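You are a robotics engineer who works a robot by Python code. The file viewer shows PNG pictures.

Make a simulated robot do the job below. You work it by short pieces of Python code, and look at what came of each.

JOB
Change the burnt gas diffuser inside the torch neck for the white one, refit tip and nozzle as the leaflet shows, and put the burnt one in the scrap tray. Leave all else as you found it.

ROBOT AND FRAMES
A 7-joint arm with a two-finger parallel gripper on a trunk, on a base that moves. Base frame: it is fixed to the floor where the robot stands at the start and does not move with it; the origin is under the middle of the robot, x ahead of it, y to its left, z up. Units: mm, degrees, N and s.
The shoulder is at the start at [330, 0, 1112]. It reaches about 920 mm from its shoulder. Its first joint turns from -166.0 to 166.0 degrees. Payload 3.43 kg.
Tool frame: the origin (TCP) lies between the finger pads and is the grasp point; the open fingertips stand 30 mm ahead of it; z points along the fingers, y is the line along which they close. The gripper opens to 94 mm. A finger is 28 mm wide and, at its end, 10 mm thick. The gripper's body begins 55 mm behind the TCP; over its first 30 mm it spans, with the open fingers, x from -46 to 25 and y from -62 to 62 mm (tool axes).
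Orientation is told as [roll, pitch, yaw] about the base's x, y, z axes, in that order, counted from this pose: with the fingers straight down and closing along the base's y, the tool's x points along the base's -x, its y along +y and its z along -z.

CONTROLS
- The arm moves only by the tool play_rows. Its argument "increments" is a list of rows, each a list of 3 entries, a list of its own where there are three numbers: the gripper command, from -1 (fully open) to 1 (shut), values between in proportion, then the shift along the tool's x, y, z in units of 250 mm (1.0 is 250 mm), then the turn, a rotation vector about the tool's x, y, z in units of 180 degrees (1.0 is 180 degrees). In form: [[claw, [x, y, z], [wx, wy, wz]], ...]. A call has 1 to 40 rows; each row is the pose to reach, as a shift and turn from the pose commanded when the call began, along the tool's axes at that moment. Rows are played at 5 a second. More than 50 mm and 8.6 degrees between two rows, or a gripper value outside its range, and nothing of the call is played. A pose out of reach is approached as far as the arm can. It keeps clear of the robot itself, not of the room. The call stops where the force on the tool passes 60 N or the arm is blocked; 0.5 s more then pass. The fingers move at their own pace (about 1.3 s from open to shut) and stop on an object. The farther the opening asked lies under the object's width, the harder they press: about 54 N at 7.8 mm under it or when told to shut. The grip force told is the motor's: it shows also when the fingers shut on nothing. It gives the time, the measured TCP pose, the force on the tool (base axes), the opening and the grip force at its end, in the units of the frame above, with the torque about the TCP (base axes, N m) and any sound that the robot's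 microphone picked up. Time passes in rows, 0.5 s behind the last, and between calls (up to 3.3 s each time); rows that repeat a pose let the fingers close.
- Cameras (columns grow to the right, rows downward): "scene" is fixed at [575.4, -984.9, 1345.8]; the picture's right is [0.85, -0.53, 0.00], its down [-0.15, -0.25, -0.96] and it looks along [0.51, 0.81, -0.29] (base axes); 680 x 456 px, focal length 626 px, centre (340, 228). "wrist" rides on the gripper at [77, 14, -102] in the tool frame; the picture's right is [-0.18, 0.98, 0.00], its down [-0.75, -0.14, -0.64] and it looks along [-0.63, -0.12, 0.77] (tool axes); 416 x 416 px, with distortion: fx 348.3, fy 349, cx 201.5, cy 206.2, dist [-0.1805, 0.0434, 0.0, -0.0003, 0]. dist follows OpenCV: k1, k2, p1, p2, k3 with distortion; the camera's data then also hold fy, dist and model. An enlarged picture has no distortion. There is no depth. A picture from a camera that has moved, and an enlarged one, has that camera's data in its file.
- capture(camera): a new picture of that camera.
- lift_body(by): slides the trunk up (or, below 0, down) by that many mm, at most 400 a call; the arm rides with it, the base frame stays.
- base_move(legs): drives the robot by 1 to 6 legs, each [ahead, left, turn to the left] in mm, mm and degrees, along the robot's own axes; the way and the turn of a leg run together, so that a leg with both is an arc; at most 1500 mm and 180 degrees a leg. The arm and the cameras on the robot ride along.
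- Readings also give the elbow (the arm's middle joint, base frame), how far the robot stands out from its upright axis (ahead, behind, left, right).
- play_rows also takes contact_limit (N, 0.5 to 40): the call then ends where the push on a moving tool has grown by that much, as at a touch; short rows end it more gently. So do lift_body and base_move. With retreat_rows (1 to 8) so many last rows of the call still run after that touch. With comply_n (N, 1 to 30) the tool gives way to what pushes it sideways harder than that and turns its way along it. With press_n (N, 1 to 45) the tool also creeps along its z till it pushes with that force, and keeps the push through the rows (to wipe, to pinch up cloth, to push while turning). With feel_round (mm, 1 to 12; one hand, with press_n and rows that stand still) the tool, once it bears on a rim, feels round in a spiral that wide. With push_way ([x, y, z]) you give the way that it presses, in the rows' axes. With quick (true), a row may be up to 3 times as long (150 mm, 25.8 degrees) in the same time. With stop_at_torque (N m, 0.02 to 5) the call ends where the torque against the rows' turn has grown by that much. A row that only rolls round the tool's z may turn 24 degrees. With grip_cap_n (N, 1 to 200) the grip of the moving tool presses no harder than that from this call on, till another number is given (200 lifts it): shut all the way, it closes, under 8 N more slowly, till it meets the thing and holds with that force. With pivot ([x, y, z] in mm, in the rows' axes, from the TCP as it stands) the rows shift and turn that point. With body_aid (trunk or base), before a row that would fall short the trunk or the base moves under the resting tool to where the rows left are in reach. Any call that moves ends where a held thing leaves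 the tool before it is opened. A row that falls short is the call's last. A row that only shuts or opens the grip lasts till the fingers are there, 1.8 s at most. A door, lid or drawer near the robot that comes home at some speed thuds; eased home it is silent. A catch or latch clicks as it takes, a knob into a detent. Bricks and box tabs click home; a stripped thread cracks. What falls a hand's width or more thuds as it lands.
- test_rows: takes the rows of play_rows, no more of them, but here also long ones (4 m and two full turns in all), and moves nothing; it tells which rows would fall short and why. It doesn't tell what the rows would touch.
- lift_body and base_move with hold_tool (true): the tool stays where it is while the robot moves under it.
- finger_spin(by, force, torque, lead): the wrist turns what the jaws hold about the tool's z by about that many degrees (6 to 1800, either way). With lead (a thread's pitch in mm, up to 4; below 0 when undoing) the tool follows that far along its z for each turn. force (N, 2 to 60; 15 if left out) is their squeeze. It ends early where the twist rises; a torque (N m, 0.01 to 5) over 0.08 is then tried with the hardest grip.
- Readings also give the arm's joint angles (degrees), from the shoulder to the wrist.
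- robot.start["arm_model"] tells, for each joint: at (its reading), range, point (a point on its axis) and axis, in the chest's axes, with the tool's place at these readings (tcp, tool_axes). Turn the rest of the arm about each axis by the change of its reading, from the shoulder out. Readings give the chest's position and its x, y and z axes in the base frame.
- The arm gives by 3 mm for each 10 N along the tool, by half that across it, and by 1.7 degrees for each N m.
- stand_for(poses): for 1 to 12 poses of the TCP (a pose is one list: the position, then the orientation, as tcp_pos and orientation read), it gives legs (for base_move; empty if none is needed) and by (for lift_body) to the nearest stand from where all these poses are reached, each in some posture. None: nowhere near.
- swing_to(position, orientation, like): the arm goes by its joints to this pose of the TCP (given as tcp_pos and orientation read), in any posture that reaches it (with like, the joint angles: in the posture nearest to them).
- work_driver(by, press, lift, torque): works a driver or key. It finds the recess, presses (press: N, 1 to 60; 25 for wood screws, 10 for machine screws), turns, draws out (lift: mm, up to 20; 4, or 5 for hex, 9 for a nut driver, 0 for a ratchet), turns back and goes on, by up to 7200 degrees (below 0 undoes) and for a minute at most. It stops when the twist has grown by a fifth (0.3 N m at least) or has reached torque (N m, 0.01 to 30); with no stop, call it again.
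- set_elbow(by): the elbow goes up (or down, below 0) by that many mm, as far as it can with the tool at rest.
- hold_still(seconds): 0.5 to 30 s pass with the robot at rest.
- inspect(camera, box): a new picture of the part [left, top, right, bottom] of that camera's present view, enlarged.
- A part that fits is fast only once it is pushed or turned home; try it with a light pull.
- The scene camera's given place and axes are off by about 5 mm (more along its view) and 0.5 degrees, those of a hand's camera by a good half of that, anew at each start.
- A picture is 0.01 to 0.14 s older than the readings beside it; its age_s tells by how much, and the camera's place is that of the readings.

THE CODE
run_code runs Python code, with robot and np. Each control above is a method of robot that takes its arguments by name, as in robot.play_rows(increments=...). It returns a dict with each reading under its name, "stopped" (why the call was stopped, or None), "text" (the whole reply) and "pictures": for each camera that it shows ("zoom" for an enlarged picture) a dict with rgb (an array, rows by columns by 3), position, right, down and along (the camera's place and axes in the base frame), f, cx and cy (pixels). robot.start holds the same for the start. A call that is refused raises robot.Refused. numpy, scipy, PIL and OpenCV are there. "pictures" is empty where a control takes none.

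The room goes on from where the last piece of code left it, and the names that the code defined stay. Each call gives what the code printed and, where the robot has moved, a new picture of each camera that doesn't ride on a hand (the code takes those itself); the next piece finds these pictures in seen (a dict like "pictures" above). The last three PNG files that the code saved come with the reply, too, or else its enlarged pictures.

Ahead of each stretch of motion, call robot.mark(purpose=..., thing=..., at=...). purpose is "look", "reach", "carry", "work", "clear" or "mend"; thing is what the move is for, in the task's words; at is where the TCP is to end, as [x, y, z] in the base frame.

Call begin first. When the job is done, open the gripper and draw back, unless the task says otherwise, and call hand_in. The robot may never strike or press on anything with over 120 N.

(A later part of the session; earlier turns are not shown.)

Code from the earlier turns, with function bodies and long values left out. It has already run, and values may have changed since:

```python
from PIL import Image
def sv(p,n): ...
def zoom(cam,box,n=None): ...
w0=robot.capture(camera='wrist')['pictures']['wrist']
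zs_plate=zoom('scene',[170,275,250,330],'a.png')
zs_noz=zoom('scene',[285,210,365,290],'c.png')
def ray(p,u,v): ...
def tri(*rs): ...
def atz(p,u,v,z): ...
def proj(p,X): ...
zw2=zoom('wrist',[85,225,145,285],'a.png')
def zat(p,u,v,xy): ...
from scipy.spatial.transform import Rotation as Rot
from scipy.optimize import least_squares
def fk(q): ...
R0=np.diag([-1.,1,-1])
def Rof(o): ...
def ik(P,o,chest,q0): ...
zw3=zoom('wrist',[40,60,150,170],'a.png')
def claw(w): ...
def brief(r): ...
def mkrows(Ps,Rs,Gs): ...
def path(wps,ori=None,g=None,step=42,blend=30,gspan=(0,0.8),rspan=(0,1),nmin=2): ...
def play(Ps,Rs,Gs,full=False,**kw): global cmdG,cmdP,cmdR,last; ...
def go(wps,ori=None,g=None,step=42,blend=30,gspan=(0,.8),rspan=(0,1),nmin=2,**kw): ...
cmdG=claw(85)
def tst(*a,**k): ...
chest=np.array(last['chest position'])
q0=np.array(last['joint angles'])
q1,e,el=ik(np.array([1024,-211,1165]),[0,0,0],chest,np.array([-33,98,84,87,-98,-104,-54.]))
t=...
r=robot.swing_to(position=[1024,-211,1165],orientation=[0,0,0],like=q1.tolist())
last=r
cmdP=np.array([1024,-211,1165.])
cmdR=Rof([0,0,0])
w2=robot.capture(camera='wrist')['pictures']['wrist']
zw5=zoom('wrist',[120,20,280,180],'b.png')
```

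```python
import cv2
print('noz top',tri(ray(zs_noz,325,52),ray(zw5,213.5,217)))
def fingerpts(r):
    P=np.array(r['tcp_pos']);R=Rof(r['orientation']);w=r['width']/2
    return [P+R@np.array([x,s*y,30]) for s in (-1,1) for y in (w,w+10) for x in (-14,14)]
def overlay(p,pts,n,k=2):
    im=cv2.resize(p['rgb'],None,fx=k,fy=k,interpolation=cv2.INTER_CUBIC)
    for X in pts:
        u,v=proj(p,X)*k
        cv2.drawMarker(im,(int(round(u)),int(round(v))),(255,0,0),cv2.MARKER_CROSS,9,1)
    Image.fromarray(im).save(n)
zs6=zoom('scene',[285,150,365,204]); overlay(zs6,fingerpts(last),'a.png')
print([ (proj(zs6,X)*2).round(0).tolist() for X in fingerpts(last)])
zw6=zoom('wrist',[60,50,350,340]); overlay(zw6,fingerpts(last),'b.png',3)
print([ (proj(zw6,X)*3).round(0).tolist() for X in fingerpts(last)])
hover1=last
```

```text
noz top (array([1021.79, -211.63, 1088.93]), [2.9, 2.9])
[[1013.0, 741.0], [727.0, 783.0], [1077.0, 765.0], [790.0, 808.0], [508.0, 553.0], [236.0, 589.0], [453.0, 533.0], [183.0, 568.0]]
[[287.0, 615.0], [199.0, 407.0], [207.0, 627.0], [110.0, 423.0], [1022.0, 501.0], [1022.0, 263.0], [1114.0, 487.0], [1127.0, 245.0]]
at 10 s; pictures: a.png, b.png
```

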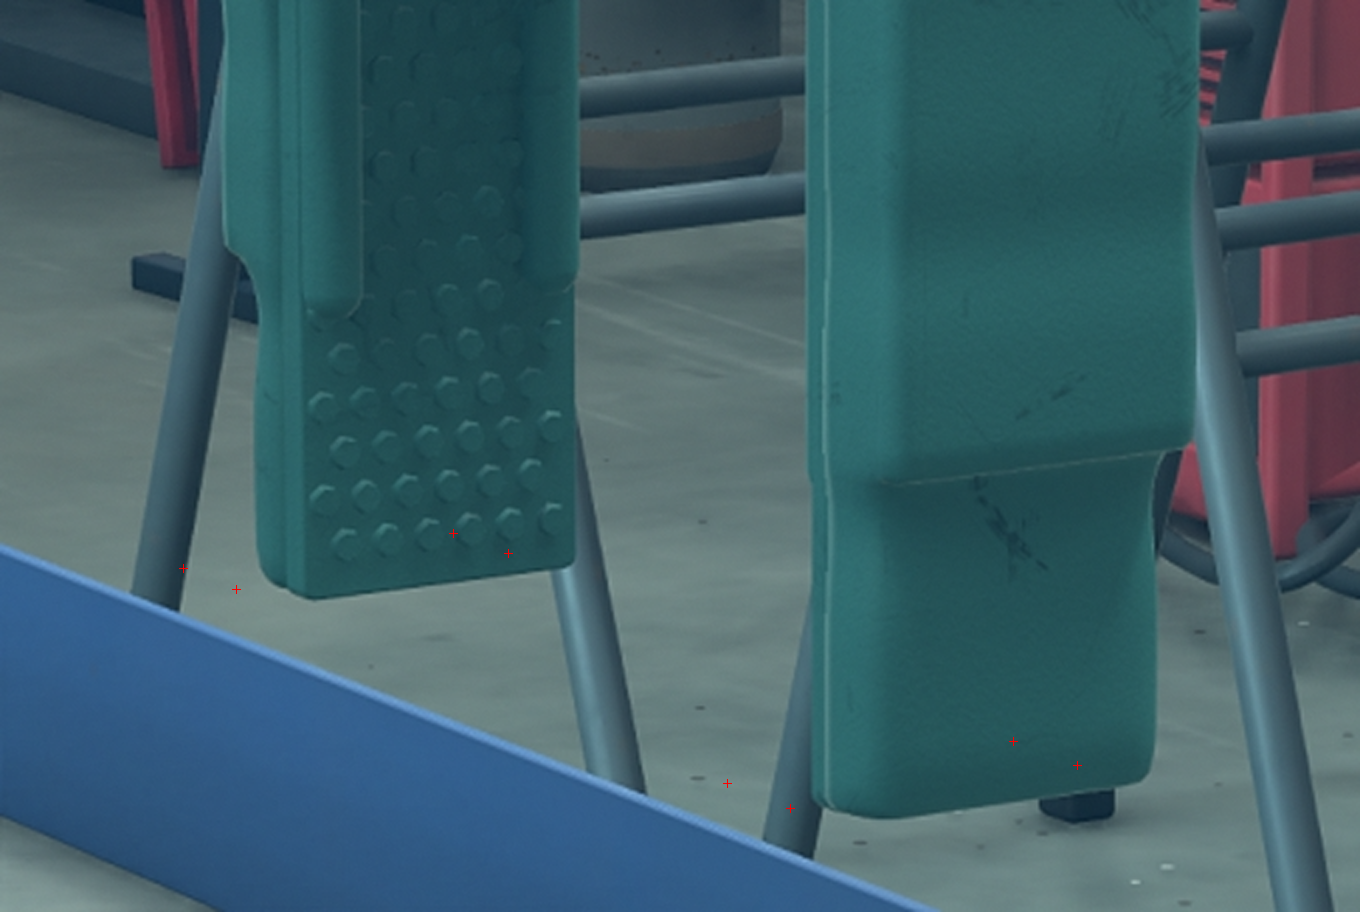

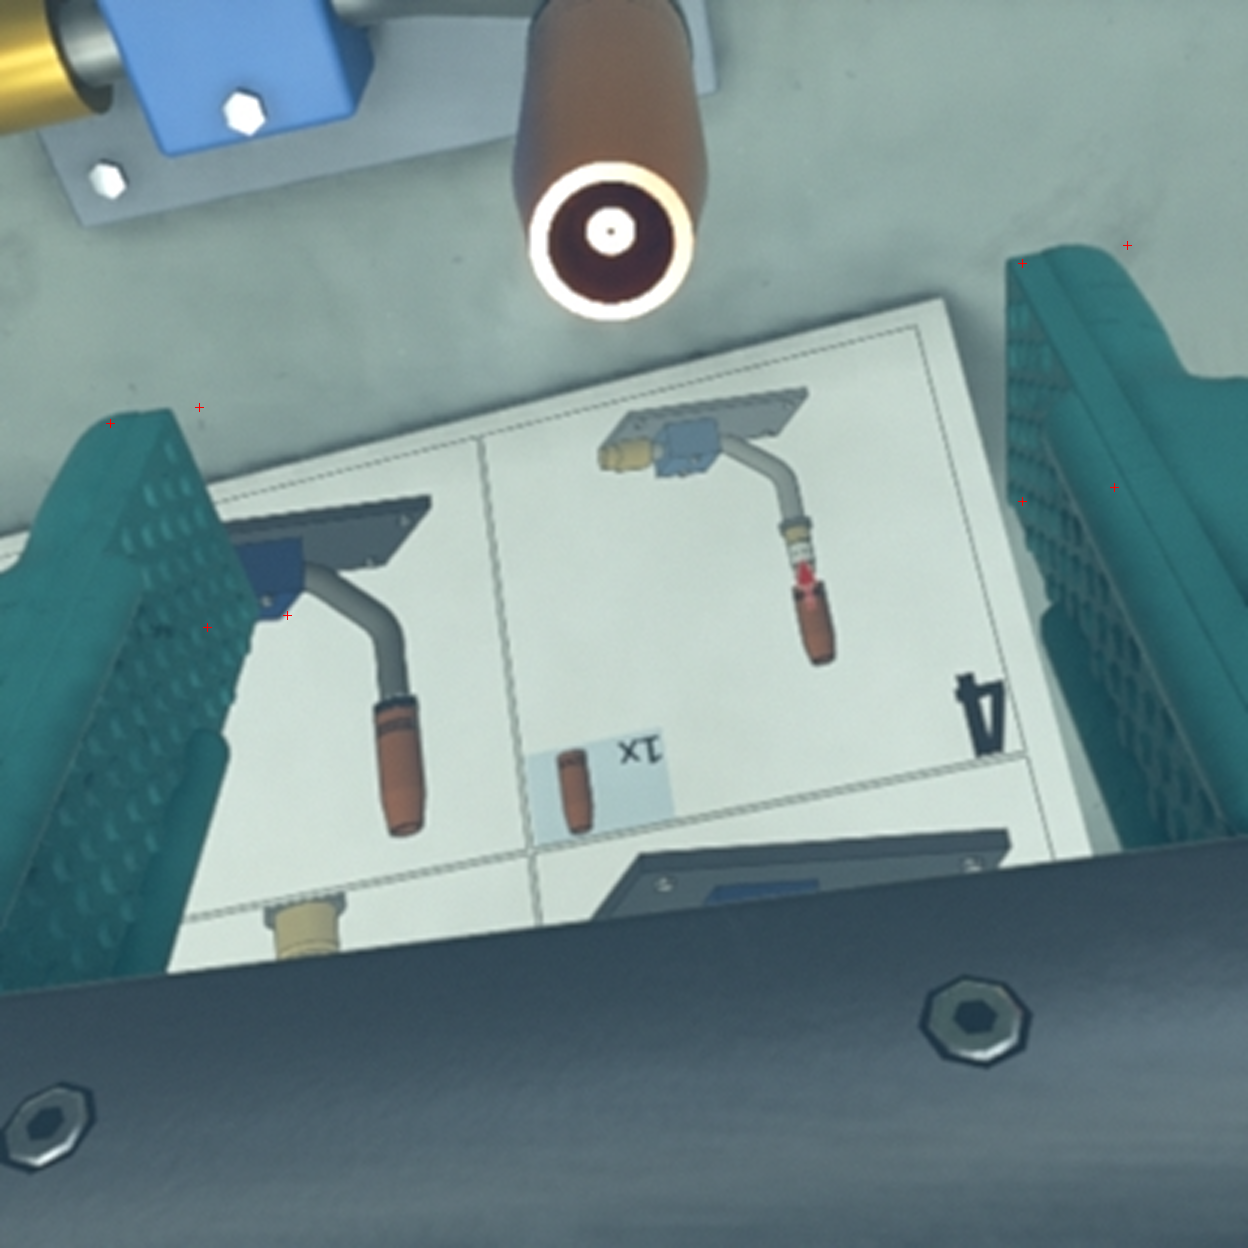

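```python
OBS=[]  # (cam, pic, id, u, v, sigma_px)
FOBS=[] # (cam, pic, reading, sx, sy, u, v, sigma)
def ob(cam,p,i,u,v,s=1.0): OBS.append((cam,p,i,u,v,s))
ob('s',zs_plate,'dif',344,179,1.5);ob('w',zw3,'dif',163.5,251.5)
ob('s',zs_plate,'pegN',371,282,1.5);ob('w',zw3,'pegN',117.5,238.5)
ob('s',zs_plate,'pegF',233,159,1.5);ob('w',zw3,'pegF',292,203);ob('w',zw2,'pegF',159,229,3)
ob('s',zs_plate,'c1',88,160,1.5);ob('w',zw3,'c1',357,128);ob('w',zw2,'c1',264,127,3)
ob('s',zs_plate,'c2',271,121,1.5);ob('w',zw3,'c2',388,225);ob('w',zw2,'c2',322,243,3)
ob('s',zs_plate,'c3',536,355,1.5);ob('w',zw3,'c3',75,289)
ob('s',zs_plate,'c4',336,404,1.5);ob('w',zw3,'c4',26,200)
ob('s',zs_noz,'noz',325,52);ob('w',zw5,'noz',213.5,217)
for sx,sy,u,v in ((1,1,304,600),(-1,1,576,567),(1,-1,811,800)): FOBS.append(('s',zs6,hover1,sx,sy,u/2,v/2,1.5))
for sx,sy,u,v in ((1,-1,172,408),(-1,-1,259,612),(1,1,1006,259),(-1,1,1006,497)): FOBS.append(('w',zw6,hover1,sx,sy,u/3,v/3,0.7))
def corr(p,c):
    B=np.array([p['right'],p['down'],p['along']]).T
    B2=B@Rot.from_rotvec(np.radians(c[3:6])).as_matrix()
    q=dict(p);q['position']=np.array(p['position'])+B@c[:3];q['right'],q['down'],q['along']=B2.T
    return q
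def ba():
    global CS,CW,PT,FG
    ids=sorted({o[2] for o in OBS})
    X0=[tri(*[ray(o[1],o[3],o[4]) for o in OBS if o[2]==i])[0] for i in ids]
    def f(x):
        C={'s':x[:6],'w':x[6:12]};fg=x[12:15];X=x[15:].reshape(-1,3)
        res=[x[:3]/[4,4,7],x[3:6]/.4,x[6:9]/[2.5,2.5,4],x[9:12]/.25,(fg-[.5,0,0])/[.6,.4,.4]]
        for cam,p,i,u,v,s in OBS:
            Xi=X[ids.index(i)];d=np.linalg.norm(Xi-p['position'])
            se=np.hypot(s,p['f']*np.hypot(.3/d,.0012)) if cam=='w' else s
            res.append((proj(corr(p,C[cam]),Xi)-[u,v])/se)
        for cam,p,r,sx,sy,u,v,s in FOBS:
            Xi=np.array(r['tcp_pos'])+Rof(r['orientation'])@np.array([sx*(14+fg[1]),sy*(r['width']/2+fg[0]),30+fg[2]])
            res.append((proj(corr(p,C[cam]),Xi)-[u,v])/s)
        return np.concatenate(res)
    s=least_squares(f,np.r_[np.zeros(15),np.ravel(X0)])
    sd=np.sqrt(np.diag(np.linalg.inv(s.jac.T@s.jac)))
    CS,CW,FG=s.x[:6],s.x[6:12],s.x[12:15];PT=dict(zip(ids,s.x[15:].reshape(-1,3)))
    print('CS',CS,'CW',CW,'FG',FG,'rms',np.sqrt(np.mean(s.fun**2)),'max',np.abs(s.fun).max())
    for k,i in enumerate(ids): print(i,PT[i],sd[15+3*k:18+3*k])
ba()
S=lambda p:corr(p,CS)
Wc=lambda p:corr(p,CW)
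N=PT['noz']
for n,(u,v) in dict(top=(325,52),cone=(325.5,135),bot=(326.5,332),ringbot=(326.5,360)).items(): print(n,zat(S(zs_noz),u,v,N))
print('dia',107*np.dot(N-zs_noz['position'],zs_noz['along'])/zs_noz['f'])
```

```text
CS [-4.17  0.72  6.89  0.16 -0.14 -0.39] CW [ 2.35  0.42 -0.18  0.03 -0.03  0.2 ] FG [ 0.77 -0.13 -0.01] rms 0.5309702190166584 max 1.6088629418267681
c1 [891.59 104.73 886.89] [1.43 1.54 1.5 ]
c2 [934.8  105.19 887.23] [1.41 1.58 1.48]
c3 [938.18 -44.65 887.23] [1.34 1.77 1.4 ]
c4 [894.52 -45.85 887.25] [1.38 1.76 1.41]
dif [919.35  13.14 909.57] [1.31 1.62 1.33]
noz [1019.3  -208.23 1091.21] [0.38 0.42 0.57]
pegF [913.98  70.06 894.89] [1.37 1.57 1.42]
pegN [915.65 -10.61 895.71] [1.34 1.69 1.38]
top [1019.55 -208.37 1091.33]
cone [1019.62 -208.41 1068.88]
bot [1019.74 -208.48 1014.34]
ringbot [1019.73 -208.47 1006.43]
dia 27.850756744399835
at 10 s; pictures: none, as the robot has not moved
```

```python
_play=play
def play(Ps,Rs,Gs,**kw):
    t=robot.test_rows(increments=mkrows(Ps,Rs,Gs))
    wf=t.get('would fall short')
    if wf and 'row' in str(wf) and not str(wf).lower().startswith('no'):
        raise RuntimeError(t['text'])
    return _play(Ps,Rs,Gs,**kw)
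pp=path([[1019.6,-208.6,1130],[1019.6,-208.6,1072]],ori=[0,0,0],g=claw(44),step=30)
t=robot.test_rows(increments=mkrows(*pp));print(t)
robot.mark(purpose='reach',thing='nozzle',at=[1019.6,-208.6,1072])
r=play(*pp)
zw7=zoom('wrist',[110,70,310,270],'a.png')
zs7=zoom('scene',[285,210,365,290],'b.png')
```

```text
{'stopped': None, 'text': 'every row is in reach', 'every row is in reach': '', 'pictures': {}}
{'stopped': None, 't': 11.4, 'tcp_pos': [1020.4, -208.6, 1072.3], 'orientation': [0.0, 0.1, 0.3], 'wrist_force': [1.2, -0.1, -0.4], 'moment': [0.05, 0.02, -0.01], 'width': 44.4, 'grasp_force': 0.0, 'joint angles': [-31.8, 96.5, 85.2, 91.1, -96.8, -94.7, -60.0]}
joints allow a turn about the tool's z of: [230.0, -110.0]
at 11 s; pictures: scene, a.png, b.png
```

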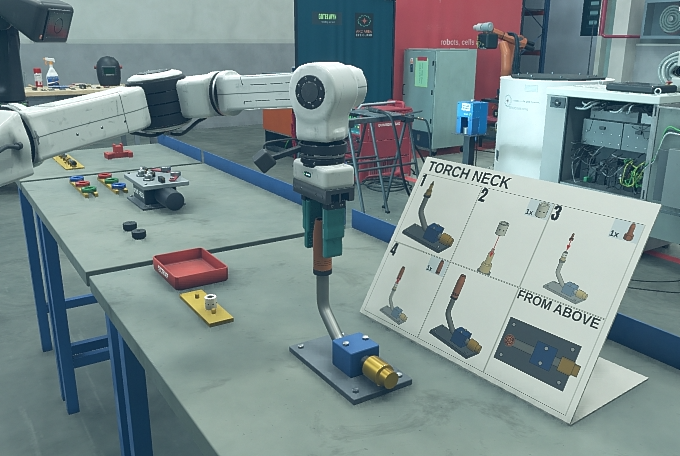

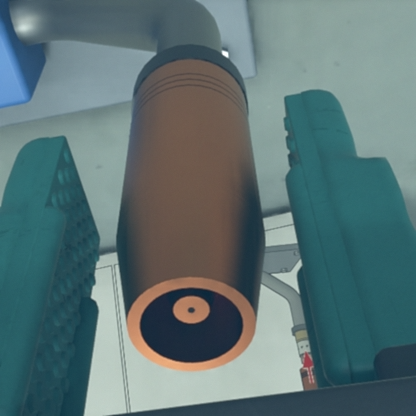

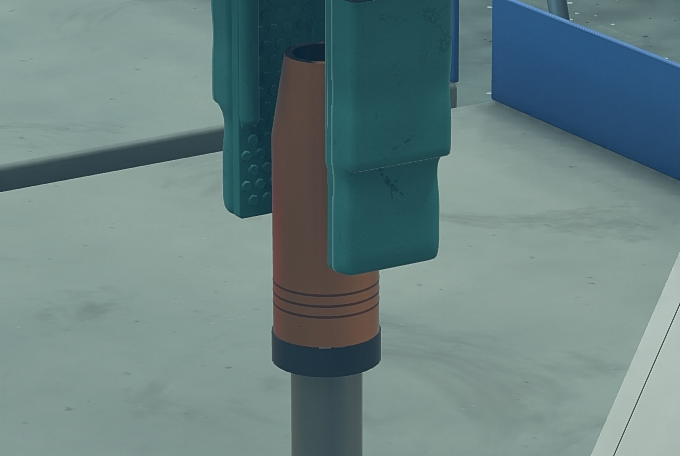

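```python
def play(Ps,Rs,Gs,**kw):
    t=robot.test_rows(increments=mkrows(Ps,Rs,Gs))
    if 'every row is in reach' not in t['text']: raise RuntimeError(t['text'])
    return _play(Ps,Rs,Gs,**kw)
def grip(g,n=1,**kw): return play([cmdP]*n,[cmdR]*n,[g]*n,**kw)
print(proj(Wc(zw7),N), atz(Wc(zw7),191.5,323,N[2]))
ob('w',zw7,'noz',191.5,323,1)
robot.mark(purpose='reach',thing='nozzle',at=cmdP.tolist())
r=grip(1.0,grip_cap_n=50)
noz_grip=r
robot.mark(purpose='work',thing='nozzle',at=(cmdP+[0,0,20]).tolist())
r=go([cmdP+[0,0,20]],step=4,contact_limit=32,full=True)
zs8=zoom('scene',[285,210,365,290],'b.png')
```

```text
[181.61 324.98] [1019.19 -206.59 1091.21]
{'stopped': None, 't': 12.7, 'tcp_pos': [1020.4, -209.1, 1072.9], 'orientation': [0.2, 0.2, 0.4], 'wrist_force': [0.9, 2.5, 0.2], 'moment': [0.04, 0.02, 0.0], 'width': 27.6, 'grasp_force': 53.6, 'joint angles': [-31.8, 96.6, 85.2, 91.0, -96.8, -94.9, -59.9]}
mean force: [0.17, 1.35, 0.8]
joints allow a turn about the tool's z of: [230.0, -110.0]
t: 14.5
tcp_pos: [1020.0, -209.5, 1092.2]
orientation: [0.0, 0.1, 0.2]
wrist_force: [0.6, 1.7, -1.5]
moment: [0.01, 0.02, 0.01]
width: 27.6
grasp_force: 54.4
joint angles: [-31.7, 97.8, 83.5, 90.5, -98.0, -96.4, -59.8]
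elbow: [878.2, 87.8, 1256.5]
joints allow a turn about the tool's z of: [230.0, -110.0]
trunk travel left (down, up): [-397.0, 213.0]
robot x, y, heading: [216.7, -75.0, 0.1]
stands out: [907.0, 450.0, 332.0, 335.0]
chest position: [546.2, -75.7, 1199.7]
chest axes: [[1.0, 0.0017, -0.0002], [-0.0017, 1.0, -0.0001], [0.0002, 0.0001, 1.0]]
heard: pop
at 15 s; pictures: scene, b.png
```

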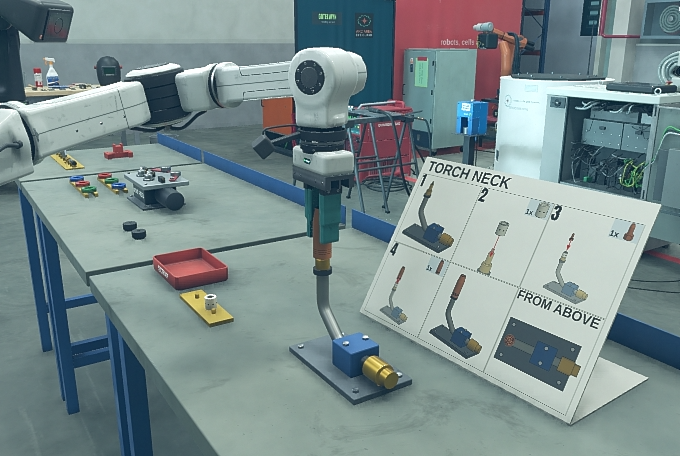

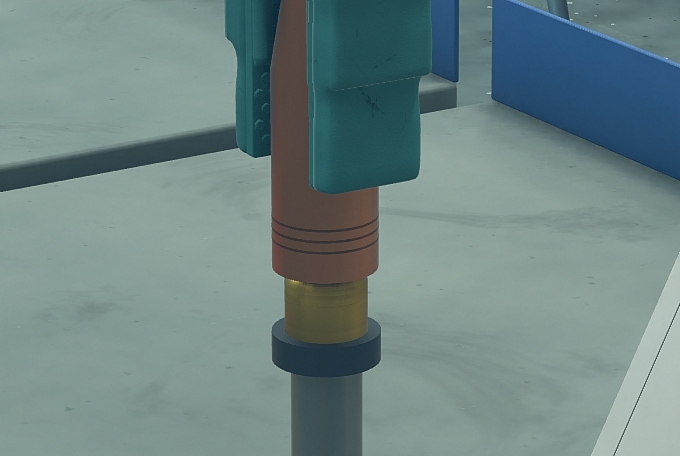

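```python
noz_lift=last
zw8=zoom('wrist',[110,70,310,270])
robot.mark(purpose='carry',thing='nozzle',at=[1025,-65,940])
a=path([[1019.6,-208.6,1185],[1025,-65,1165],[1025,-65,950]],step=36,blend=24)
r=play(*a)
zs9=zoom('scene',[295,212,355,282],'a.png')
zs10=zoom('scene',[250,260,330,340],'b.png')
```

```text
Traceback (most recent call last):
  File "code17", line 5, in <module>
    r=play(*a)
  File "code16", line 3, in play
    if 'every row is in reach' not in t['text']: raise RuntimeError(t['text'])
                                                 ^^^^^^^^^^^^^^^^^^^^^^^^^^^^^
RuntimeError: would fall short: row 9, 10 (row 9: the arm would meet the robot's body; short by 33.0 mm and 0.0 degrees; another posture of the arm reaches the last pose; with body_aid the robot looks for a place from which the rows are in reach)
at 15 s; pictures: scene, 065_zoom.png
```

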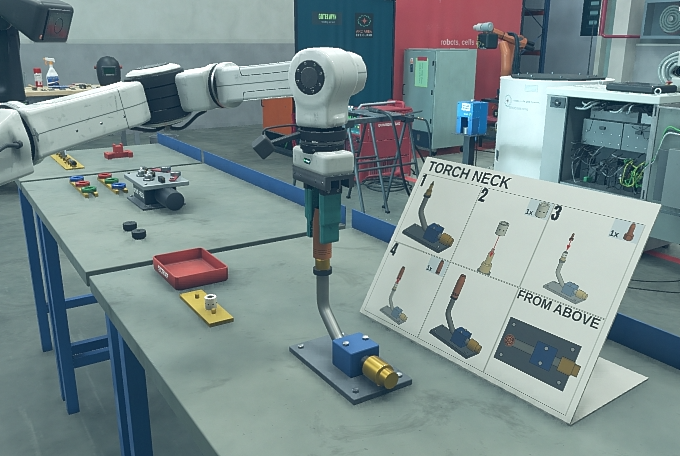

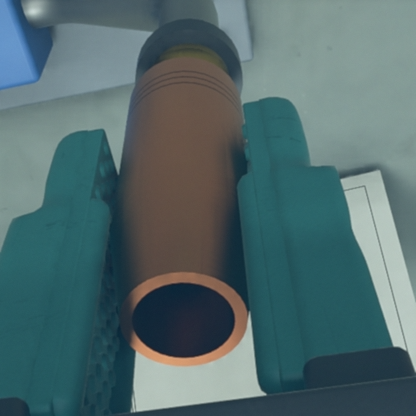

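```python
robot.mark(purpose='carry',thing='nozzle',at=[1025,-65,940])
r=robot.lift_body(by=85,contact_limit=20);last=r;print(r['text'])
cmdP=np.array(r['tcp_pos'],float) if r['stopped'] else cmdP+[0,0,85]
noz_up=r
zs9=zoom('scene',[285,200,365,280],'a.png')
zw9=zoom('wrist',[110,20,310,220],'b.png')
print(tst([[1025,-65,1150],[1025,-65,950]],step=40,blend=60)['text'])
```

```text
t: 20.3
tcp_pos: [1019.0, -208.3, 1177.6]
orientation: [0.0, 0.2, 0.2]
wrist_force: [0.1, 0.1, -1.5]
moment: [-0.05, 0.01, 0.02]
width: 27.6
grasp_force: 54.0
joint angles: [-31.7, 98.1, 83.7, 90.5, -98.4, -96.2, -59.9]
elbow: [879.3, 86.5, 1341.5]
trunk travel left (down, up): [-482.0, 128.0]
robot x, y, heading: [216.7, -75.0, 0.1]
stands out: [907.0, 450.0, 332.0, 335.0]
chest position: [546.6, -75.7, 1284.6]
chest axes: [[1.0, 0.0018, -0.0003], [-0.0018, 1.0, -0.0001], [0.0003, 0.0001, 1.0]]
every row is in reach
at 20 s; pictures: scene, a.png, b.png
```

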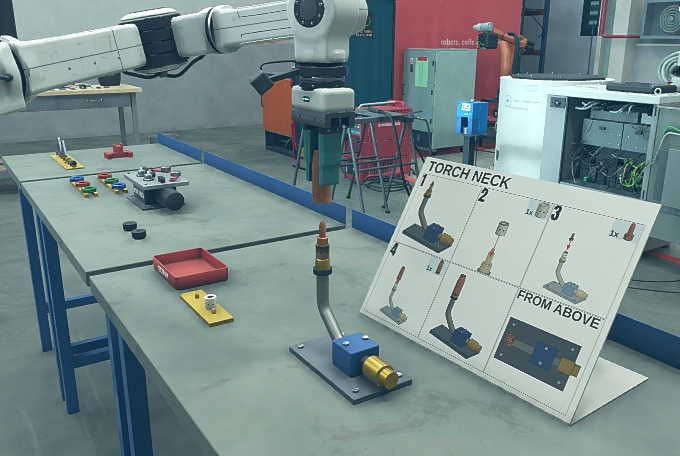

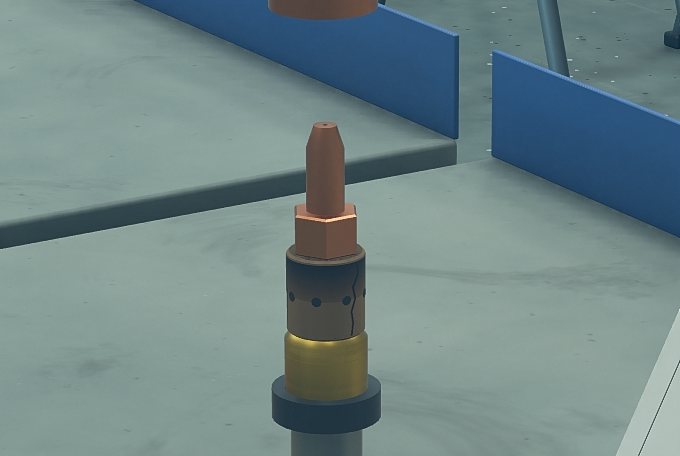

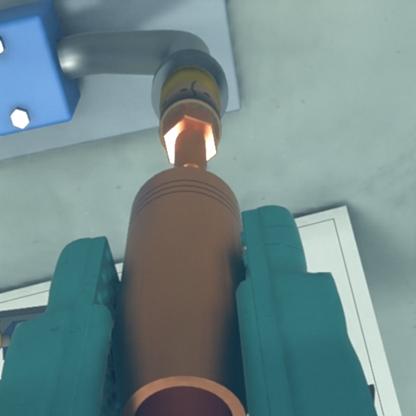

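```python
BOXT=[290,215,356,281]
zs_tip0=zoom('scene',BOXT,'a.png')
r=go([[1025,-65,1160],[1025,-65,950]],step=40,blend=60)
r=go([[1025,-65,935]],step=3,contact_limit=4)
zs10=zoom('scene',[245,265,325,345],'b.png')
```

```text
{'stopped': None, 't': 23.9, 'tcp_pos': [1025.3, -66.2, 951.0], 'orientation': [0.0, 0.2, 0.3], 'wrist_force': [-0.4, -0.3, -0.5], 'moment': [0.02, -0.01, 0.0], 'width': 27.6, 'grasp_force': 53.8, 'joint angles': [-50.7, 71.4, 90.8, 92.0, -71.4, -90.0, -41.6]}
joints allow a turn about the tool's z of: [210.0, -140.0]
t: 26.2
tcp_pos: [1024.6, -65.7, 938.3]
orientation: [0.0, 0.2, 0.2]
wrist_force: [-0.2, -0.1, -2.1]
moment: [-0.01, -0.02, -0.01]
width: 27.6
grasp_force: 53.4
joint angles: [-50.8, 70.3, 91.4, 91.3, -70.3, -89.3, -41.1]
elbow: [795.2, 172.5, 1161.9]
joints allow a turn about the tool's z of: [210.0, -140.0]
trunk travel left (down, up): [-482.0, 128.0]
robot x, y, heading: [216.7, -75.0, 0.1]
stands out: [897.0, 450.0, 332.0, 335.0]
chest position: [546.6, -75.2, 1287.1]
chest axes: [[1.0, 0.0017, -0.0003], [-0.0017, 1.0, -0.0001], [0.0003, 0.0001, 1.0]]
stopped in row 8: the force on the tool changed by as much as was asked; the commanded pose now lies on the row's line, as far along as the tool got
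at 26 s; pictures: scene, a.png, b.png
```

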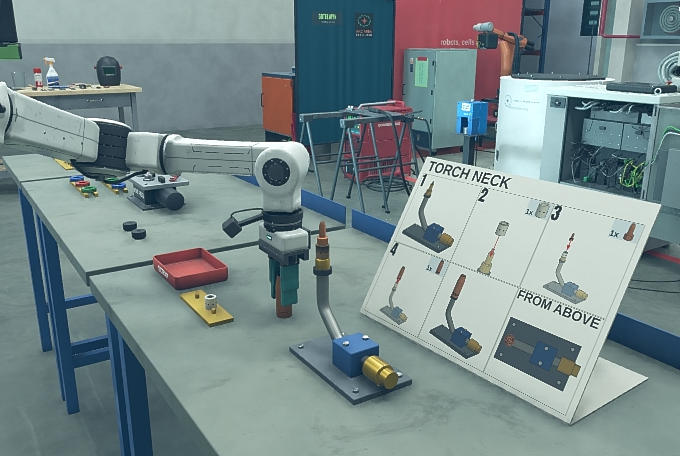

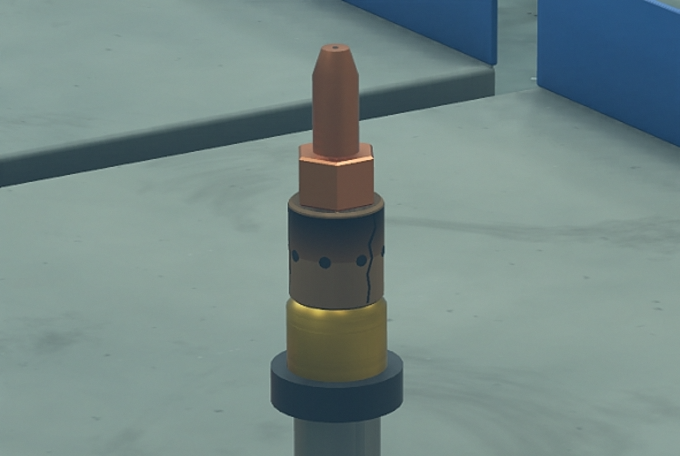

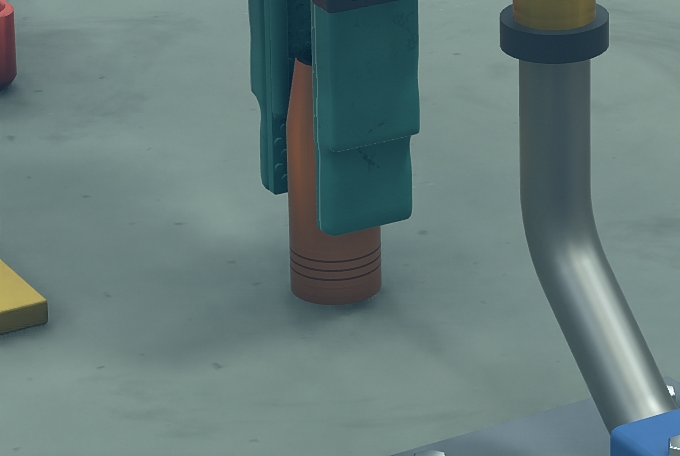

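```python
NOZ_PARK=np.array([1025,-65,938.3]); cmdP=NOZ_PARK.copy(); cmdR=Rof([0,0,0])
for n,(u,v) in dict(top=(335.3,47),hextop=(336,152.5),hexbot=(336.5,202),difbot=(336.5,295),ringtop=(337,365)).items(): print(n,zat(S(zs_tip0),u,v,N))
AX=np.array([1019.4,-208.0])
robot.mark(purpose='clear',thing='nozzle',at=[1025,-65,1020])
r=grip(claw(42))
zs_np=zoom('scene',[245,255,325,335]); zw_np=zoom('wrist',[110,70,310,270]); np_read=r
robot.mark(purpose='reach',thing='tip',at=[*AX,1086.5])
r=go([[1025,-65,1040],[1022,-120,1148],[*AX,1148],[*AX,1086.5]],g=claw(30),gspan=(.35,.7),step=40,blend=25)
zs11=zoom('scene',BOXT,'a.png')
zw11=zoom('wrist',[140,100,270,230],'b.png')
```

```text
top [1019.47 -208.33 1087.22]
hextop [1019.55 -208.37 1063.61]
hexbot [1019.63 -208.41 1052.42]
difbot [1019.58 -208.39 1031.17]
ringtop [1019.65 -208.43 1015.  ]
{'stopped': None, 't': 26.9, 'tcp_pos': [1024.9, -65.6, 937.9], 'orientation': [0.0, 0.2, 0.2], 'wrist_force': [0.7, -0.6, 0.6], 'moment': [0.03, 0.02, -0.03], 'width': 42.4, 'grasp_force': 0.0, 'joint angles': [-50.7, 70.2, 91.4, 91.2, -70.3, -89.2, -41.0]}
mean force: [0.03, 0.19, -0.13]
joints allow a turn about the tool's z of: [210.0, -140.0]
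{'stopped': None, 't': 30.1, 'tcp_pos': [1018.4, -209.1, 1085.3], 'orientation': [0.2, 0.0, 0.2], 'wrist_force': [-1.0, 0.4, 0.3], 'moment': [0.03, 0.01, 0.05], 'width': 30.5, 'grasp_force': 0.1, 'joint angles': [-32.0, 85.7, 84.8, 93.0, -85.8, -95.4, -60.7]}
joints allow a turn about the tool's z of: [230.0, -110.0]
at 30 s; pictures: scene, a.png, b.png
```

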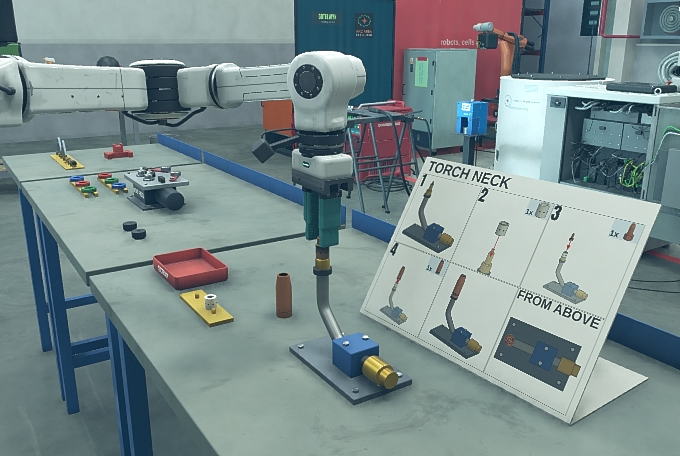

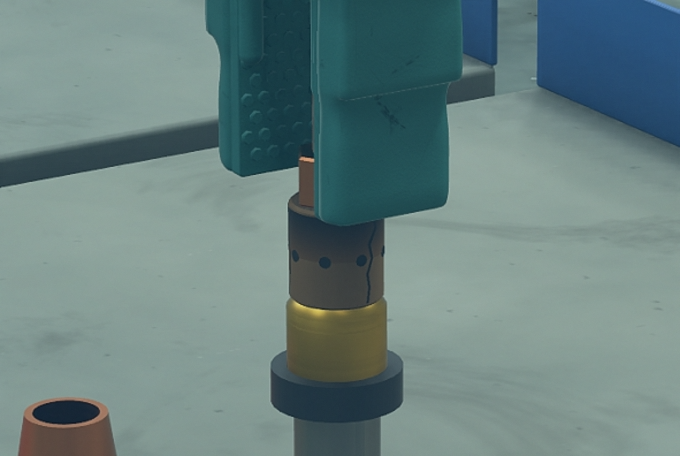

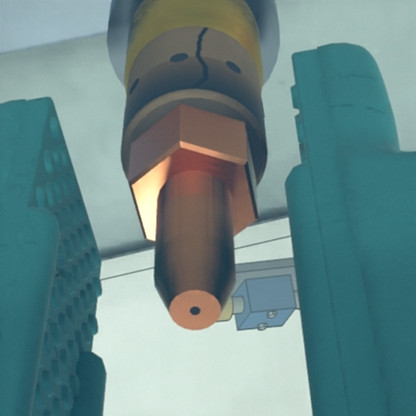

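```python
def totool(X,r=None):
    r=r or last
    return Rof(r['orientation']).T@(np.array(X)-r['tcp_pos'])
def fpt(r,sx,sy): return np.array(r['tcp_pos'])+Rof(r['orientation'])@np.array([sx*(14+FG[1]),sy*(r['width']/2+FG[0]),30+FG[2]])
pre_tip=last
print('wrist cam in tool',totool(zw11['position']),totool(zw6['position'],hover1))
X=atz(Wc(zw11),195,310.5,1087.2);print(X,totool(X))
hx=[atz(Wc(zw11),u,v,1063.4) for u,v in ((131,180),(246,163),(146,238),(257,219),(181,147))];print(np.array(hx),np.mean(hx[:4],0),totool(np.mean(hx[:4],0)))
print('scene fingers',proj(S(zs11),fpt(last,1,1)),proj(S(zs11),fpt(last,1,-1)))
print('wrist fingers',proj(Wc(zw11),fpt(last,1,1)),proj(Wc(zw11),fpt(last,1,-1)),proj(Wc(zw11),fpt(last,-1,-1)))
Image.fromarray(zs11['rgb'][120:260,200:410]).resize((1260,840),Image.BICUBIC).save('a.png')
```

```text
wrist cam in tool [  78.45   14.82 -100.35] [  77.21   13.2  -100.47]
[1017.77 -206.79 1087.2 ] [ 0.62  2.32 -1.89]
[[1013.36 -214.44 1063.4 ]
 [1013.61 -199.24 1063.4 ]
 [1022.71 -214.45 1063.4 ]
 [1022.44 -199.11 1063.4 ]
 [1009.75 -207.06 1063.4 ]] [1018.03 -206.81 1063.4 ] [ 0.36  2.21 21.91]
scene fingers [240.47 181.09] [314.43 221.66]
wrist fingers [280.33  62.57] [ 40.88 104.25] [ 92.36 269.99]
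at 30 s; pictures: a.png
```

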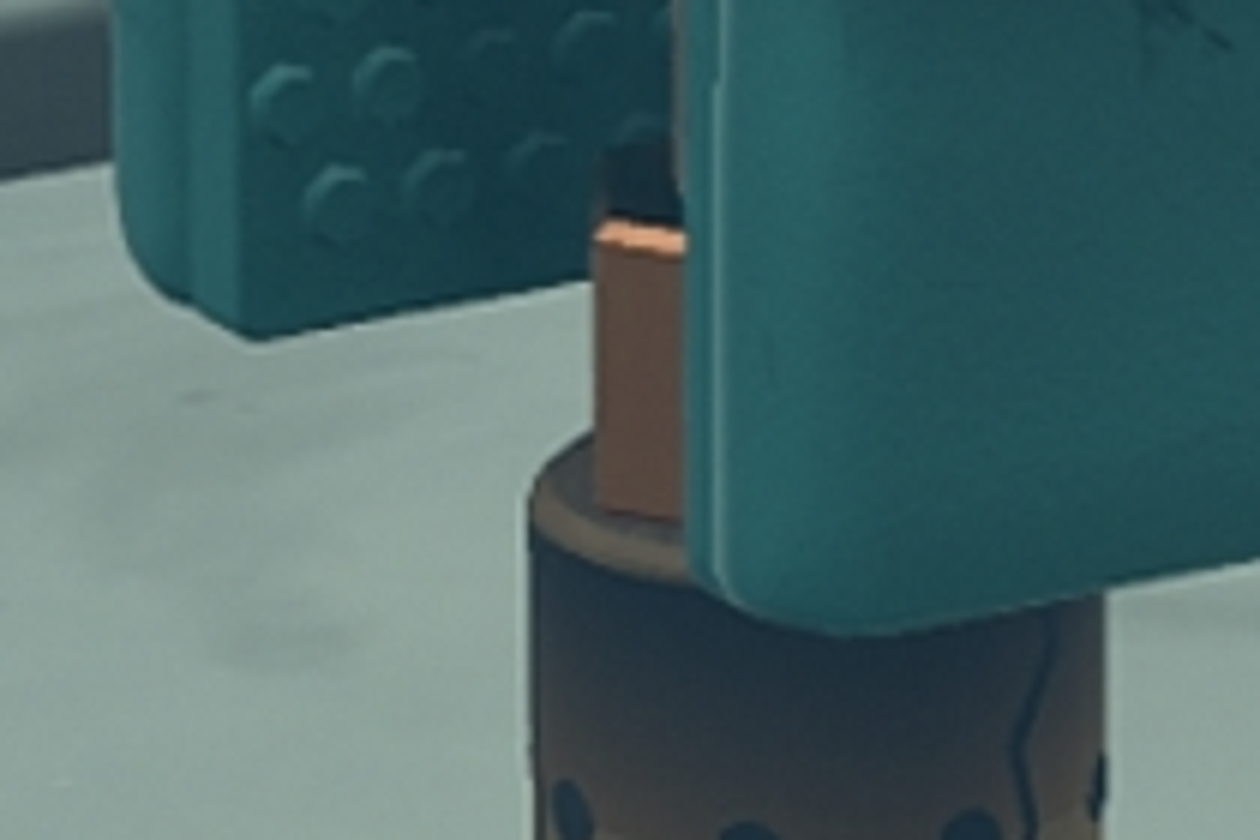

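```python
Bs=[Rof(r['orientation']).T@np.array([p['right'],p['down'],p['along']]).T for p,r in ((w0,robot.start),(zw6,hover1),(zw8,noz_lift),(zw9,noz_up),(zw_np,np_read),(zw11,pre_tip))]
B0=Rot.from_matrix(Bs).mean().as_matrix();print(B0)
def wp(p,P,R):
    q=dict(p);q['position']=np.array(P)+R@np.array([77,14,-102.]);q['right'],q['down'],q['along']=(R@B0).T;return q
def T(p): return corr(wp(p,np.zeros(3),np.eye(3)),CW)
Rn=Rof([0.05,0.1,0.2])
poseof={id(zw2):([586.7,293.3,1181.4],Rof([0,.1,-.1])),id(zw3):([802.6,218.9,1271.3],Rof([.1,0,.1])),id(zw5):([1023.9,-210.8,1165],Rn),id(zw7):([1020,-208.7,1072.3],Rn)}
OBS=[(c,(wp(p,*poseof[id(p)]) if c=='w' else p),i,u,v,s) for c,p,i,u,v,s in OBS]
FOBS=[f for f in FOBS if f[0]=='s']
def fw(p,w,lst):
    r={'tcp_pos':[0,0,0],'orientation':[0,0,0],'width':w}
    for sx,sy,u,v in lst: FOBS.append(('w',wp(p,[0,0,0],R0),r,sx,sy,u,v,p['f']/700))
fw(zw6,85,[(a,b,u/3,v/3) for a,b,u,v in ((1,-1,172,408),(-1,-1,259,612),(1,1,1006,259),(-1,1,1006,497))])
fw(zw11,30.4,[(1,1,293,53),(1,-1,51,96),(-1,-1,101,262)])
fw(zw7,44.4,[(1,1,285,96),(1,-1,65,136),(-1,-1,99,238)])
fw(zw8,27.6,[(1,1,243,102),(1,-1,104,129)])
Pn=[1019.1,-208.5,1086.2]
rr={'tcp_pos':Pn,'orientation':[.1,.05,.2],'width':30.4}
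FOBS+= [('s',zs11,rr,1,1,240,177,1.5),('s',zs11,rr,1,-1,314,218,1.5)]
rr={'tcp_pos':[1024.8,-65.5,938.2],'orientation':[0,.2,.2],'width':27.6}
FOBS+= [('s',zs10,rr,1,1,275,194.5,1.5),('s',zs10,rr,1,-1,318,228,2)]
ob('w',wp(zw11,Pn,Rn),'tip',195,310.5);ob('s',zs_tip0,'tip',335.3,47);ob('w',wp(zw5,*poseof[id(zw5)]),'tip',213.5,211)
ob('w',wp(zw11,Pn,Rn),'hexv',181,147,2);ob('s',zs_tip0,'hexv',300,157,2)
ba()
for zt in (-1.5,-1,-.5): print(atz(T(zw11),195,310.5,zt))
print(np.mean([atz(T(zw11),u,v,23) for u,v in ((131,180),(246,163),(146,238),(257,219))],0))
print('held nozzle',atz(T(zw8),184,319,-17.3))
```

```text
[[-0.18 -0.75 -0.63]
 [ 0.98 -0.14 -0.12]
 [ 0.   -0.64  0.77]]
CS [-1.05  0.48  8.05  0.16 -0.33 -0.43] CW [ 0.44 -0.76  0.4  -0.08  0.3   0.19] FG [ 0.88 -0.16 -0.03] rms 0.5996938137302539 max 1.8431172600198138
c1 [891.57 106.6  886.19] [0.68 1.19 0.89]
c2 [934.78 107.12 886.56] [0.71 1.24 0.9 ]
c3 [939.1  -41.62 885.89] [0.69 1.36 0.89]
c4 [895.39 -42.84 885.86] [0.66 1.34 0.89]
dif [919.9   15.86 908.47] [0.65 1.26 0.84]
hexv [1011.17 -208.17 1064.22] [0.42 0.41 0.62]
noz [1019.48 -208.04 1091.17] [0.28 0.27 0.49]
pegF [914.09  72.03 894.15] [0.67 1.22 0.86]
pegN [916.35  -7.75 894.48] [0.66 1.3  0.86]
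tip [1019.63 -208.21 1087.36] [0.25 0.26 0.47]
[-0.77  0.39 -1.5 ]
[-1.17  0.32 -1.  ]
[-1.56  0.25 -0.5 ]
[-1.38  0.37 23.  ]
held nozzle [  0.71  -0.17 -17.3 ]
at 30 s; pictures: none, as the robot has not moved
```

```python
robot.mark(purpose='reach',thing='tip',at=[1020.2,-207.7,1086])
r=go([[1020.2,-207.7,1086]],g=claw(22))
zs12=zoom('scene',BOXT)
zw12=zoom('wrist',[140,100,270,230])
def darkspot(p,u,v,rad=16):
    g=cv2.GaussianBlur(p['rgb'][:,:,0].astype(np.float32),(0,0),2)-cv2.GaussianBlur(p['rgb'][:,:,0].astype(np.float32),(0,0),6)
    s=g[v-rad:v+rad+1,u-rad:u+rad+1];j,i=np.unravel_index(s.argmin(),s.shape);return u-rad+i+.5,v-rad+j+.5
uv=darkspot(zw12,192,305,12);off=atz(T(zw12),*uv,-1.4);print(uv,off)
sv(zw12,'c.png')
if np.hypot(*off[:2])<0.9:
    robot.mark(purpose='work',thing='tip',at=[1020.2,-207.7,1087])
    r=robot.finger_spin(by=-360,force=30,lead=-1.0,torque=1.0);last=r;print(r['text'])
    zs13=zoom('scene',BOXT,'a.png')
    zw13=zoom('wrist',[140,100,270,230],'b.png')
```

```text
{'stopped': None, 't': 31.0, 'tcp_pos': [1019.5, -208.2, 1084.7], 'orientation': [0.2, 0.0, 0.2], 'wrist_force': [0.2, 0.2, -0.5], 'moment': [-0.01, 0.02, -0.01], 'width': 22.6, 'grasp_force': 0.1, 'joint angles': [-32.0, 85.6, 84.9, 92.8, -85.8, -95.4, -60.5]}
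joints allow a turn about the tool's z of: [230.0, -110.0]
(np.float64(191.5), np.float64(310.5)) [-0.78 -0.02 -1.4 ]
t: 48.9
tcp_pos: [1019.1, -209.0, 1088.6]
orientation: [0.2, 0.1, 0.4]
wrist_force: [-0.8, -0.4, -1.0]
mean force: [0.06, -0.3, -1.81]
moment: [-0.01, -0.01, 0.0]
width: 24.9
grasp_force: 0.1
joint angles: [-28.5, 70.0, 66.3, 93.6, -69.6, -113.5, -56.8]
elbow: [873.3, 62.2, 1174.9]
trunk travel left (down, up): [-483.0, 127.0]
robot x, y, heading: [216.7, -75.0, 0.1]
stands out: [910.0, 450.0, 332.0, 335.0]
chest position: [547.0, -75.0, 1286.3]
chest axes: [[1.0, 0.0018, -0.0002], [-0.0018, 1.0, 0.0], [0.0002, 0.0, 1.0]]
fingers rolled: -360.0
strokes: 4
at 49 s; pictures: scene, c.png, a.png, b.png
```

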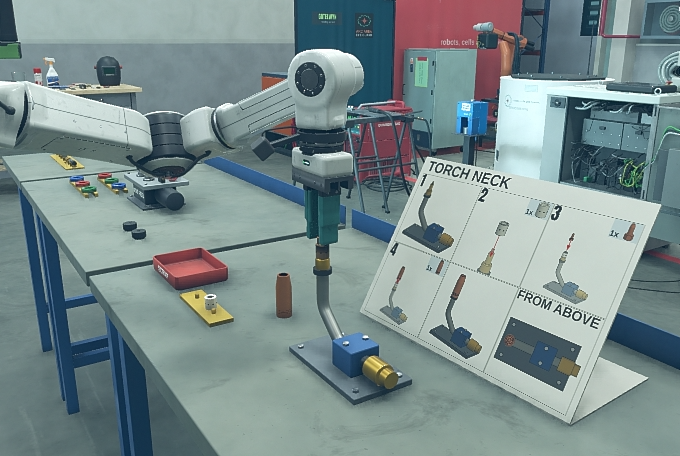

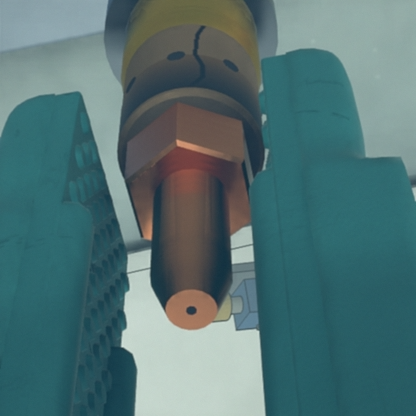

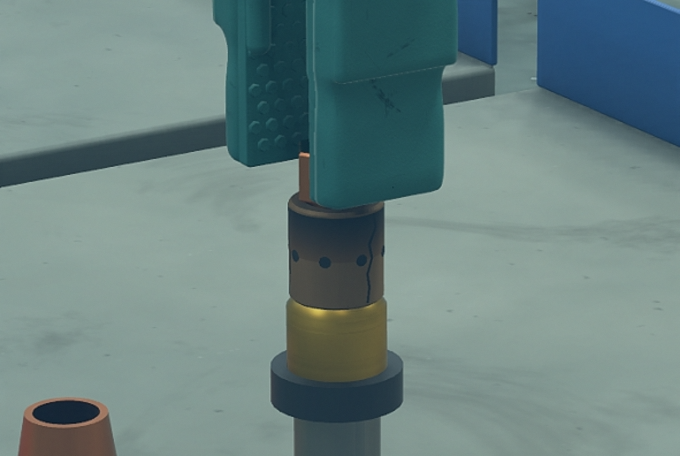

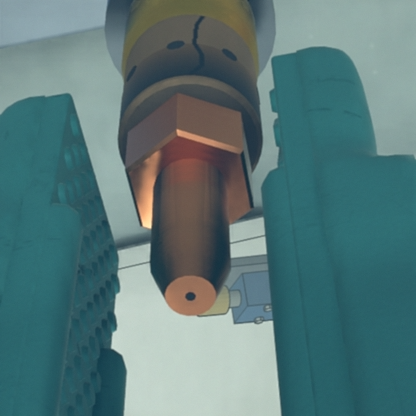

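```python
def crop(p,b,k=6): return cv2.resize(p['rgb'][b[1]:b[3],b[0]:b[2]],None,fx=k,fy=k,interpolation=cv2.INTER_CUBIC)
b=[230,130,330,240]
Image.fromarray(np.hstack([crop(zs12,b),crop(zs13,b)])).save('a.png')
for p in (zs_tip0,zs12,zs13):
    c=p['rgb'][140:215,302:308].astype(float).mean(1);red=c[:,0]-c[:,2]
    print(np.argmax(np.diff(red))+141,np.argmin(np.diff(red)[40:])+181)
zl=zoom('scene',[474,243,504,278],'b.png')
```

```text
144 214
157 205
153 202
at 49 s; pictures: a.png, b.png
```

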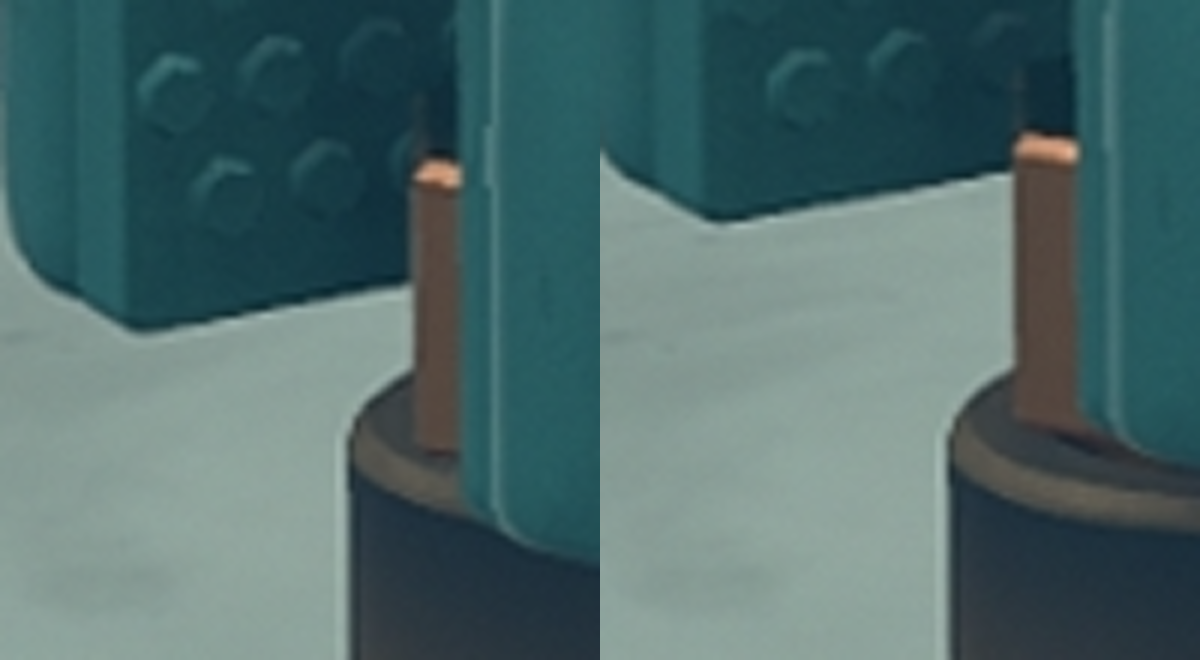

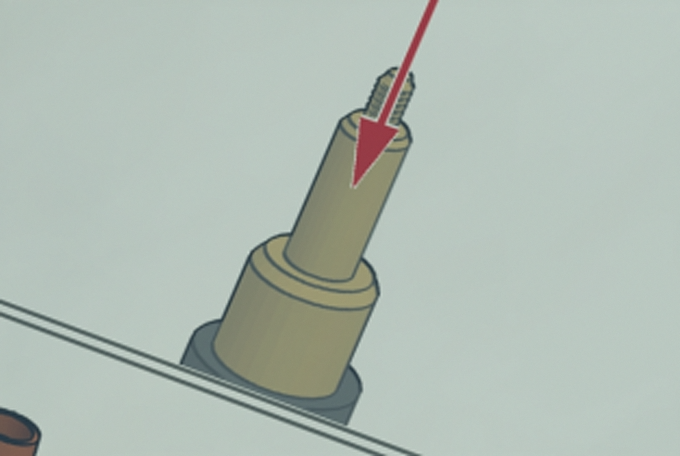

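```python
def sync(r=None):
    global cmdP,cmdR,cmdG
    r=r or last
    cmdP=np.array(r['tcp_pos'],float);cmdR=Rof([0,0,0]) if np.abs(r['orientation']).max()<0.8 else Rof(r['orientation'])
    cmdG=1.0 if r['grasp_force']>2 else claw(r['width'])
sync()
robot.mark(purpose='work',thing='tip',at=[1019.6,-208.5,1090])
r=go([cmdP+[0.3,0.1,-2.5]])
r=robot.finger_spin(by=-720,force=20,lead=-1.0);last=r;print(r['text'])
zs14=zoom('scene',BOXT,'a.png')
zw14=zoom('wrist',[140,100,270,230],'b.png')
```

```text
{'stopped': None, 't': 49.6, 'tcp_pos': [1020.8, -208.0, 1087.0], 'orientation': [0.2, 0.0, 0.4], 'wrist_force': [0.1, 0.5, 0.5], 'moment': [0.02, 0.01, -0.01], 'width': 24.9, 'grasp_force': 0.0, 'joint angles': [-29.3, 72.0, 69.0, 93.3, -71.8, -111.0, -57.5]}
joints allow a turn about the tool's z of: [230.0, -110.0]
t: 87.8
tcp_pos: [1019.4, -208.1, 1090.4]
orientation: [0.2, 1.0, 0.6]
wrist_force: [-0.2, -0.9, 0.6]
mean force: [-0.77, -0.1, -2.25]
moment: [0.0, -0.03, 0.01]
width: 25.5
grasp_force: 0.1
joint angles: [-28.0, 70.2, 66.0, 92.6, -70.2, -114.2, -56.9]
elbow: [876.1, 60.1, 1175.2]
trunk travel left (down, up): [-482.0, 128.0]
robot x, y, heading: [216.7, -75.0, 0.1]
stands out: [913.0, 450.0, 332.0, 335.0]
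chest position: [546.7, -75.4, 1287.7]
chest axes: [[1.0, 0.0018, -0.0002], [-0.0018, 1.0, 0.0], [0.0002, 0.0, 1.0]]
fingers rolled: -720.0
strokes: 6
at 88 s; pictures: scene, a.png, b.png
```

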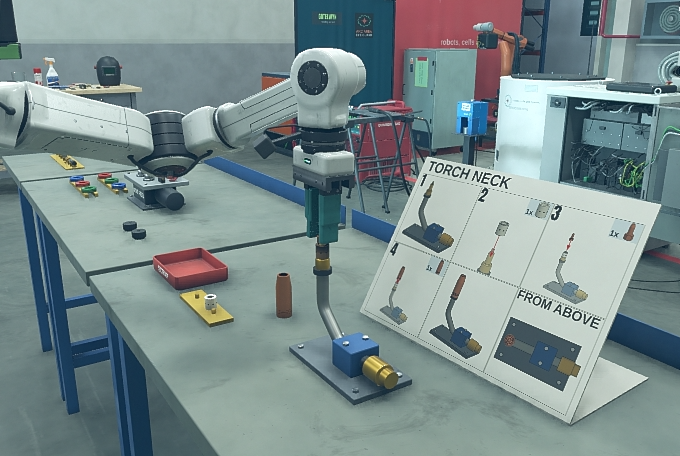

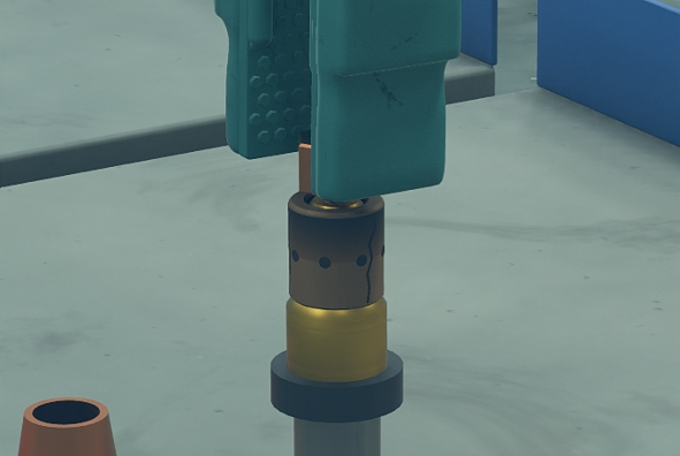

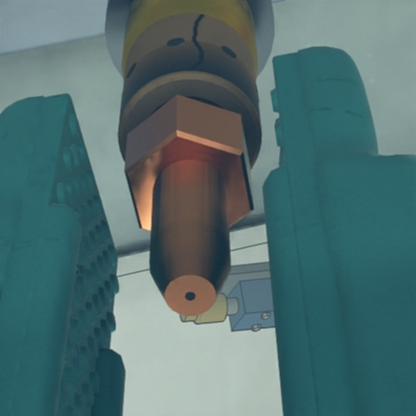

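```python
sync(); cmdR=Rof([0.1,0.9,0.3])
robot.mark(purpose='work',thing='tip',at=[1019.6,-208.3,1093])
r=go([[1019.6,-208.2,1088.3]],ori=[0,0,-60])
zw15=zoom('wrist',[140,100,270,230],'b.png');zs15=zoom('scene',BOXT,'a.png')
uv=darkspot(zw15,192,310,12);print(uv,atz(T(zw15),*uv,r['tcp_pos'][2]-1090.3))
```

```text
{'stopped': None, 't': 90.7, 'tcp_pos': [1020.3, -208.0, 1086.6], 'orientation': [0.6, -0.1, -59.7], 'wrist_force': [0.1, -0.5, -1.1], 'moment': [0.03, 0.0, 0.0], 'width': 25.5, 'grasp_force': 0.1, 'joint angles': [-31.5, 82.2, 80.5, 92.9, -82.2, -99.9, -0.2]}
joints allow a turn about the tool's z of: [170.0, -170.0]
(np.float64(189.5), np.float64(307.5)) [ 1.49  0.17 -3.7 ]
at 91 s; pictures: scene, b.png, a.png
```

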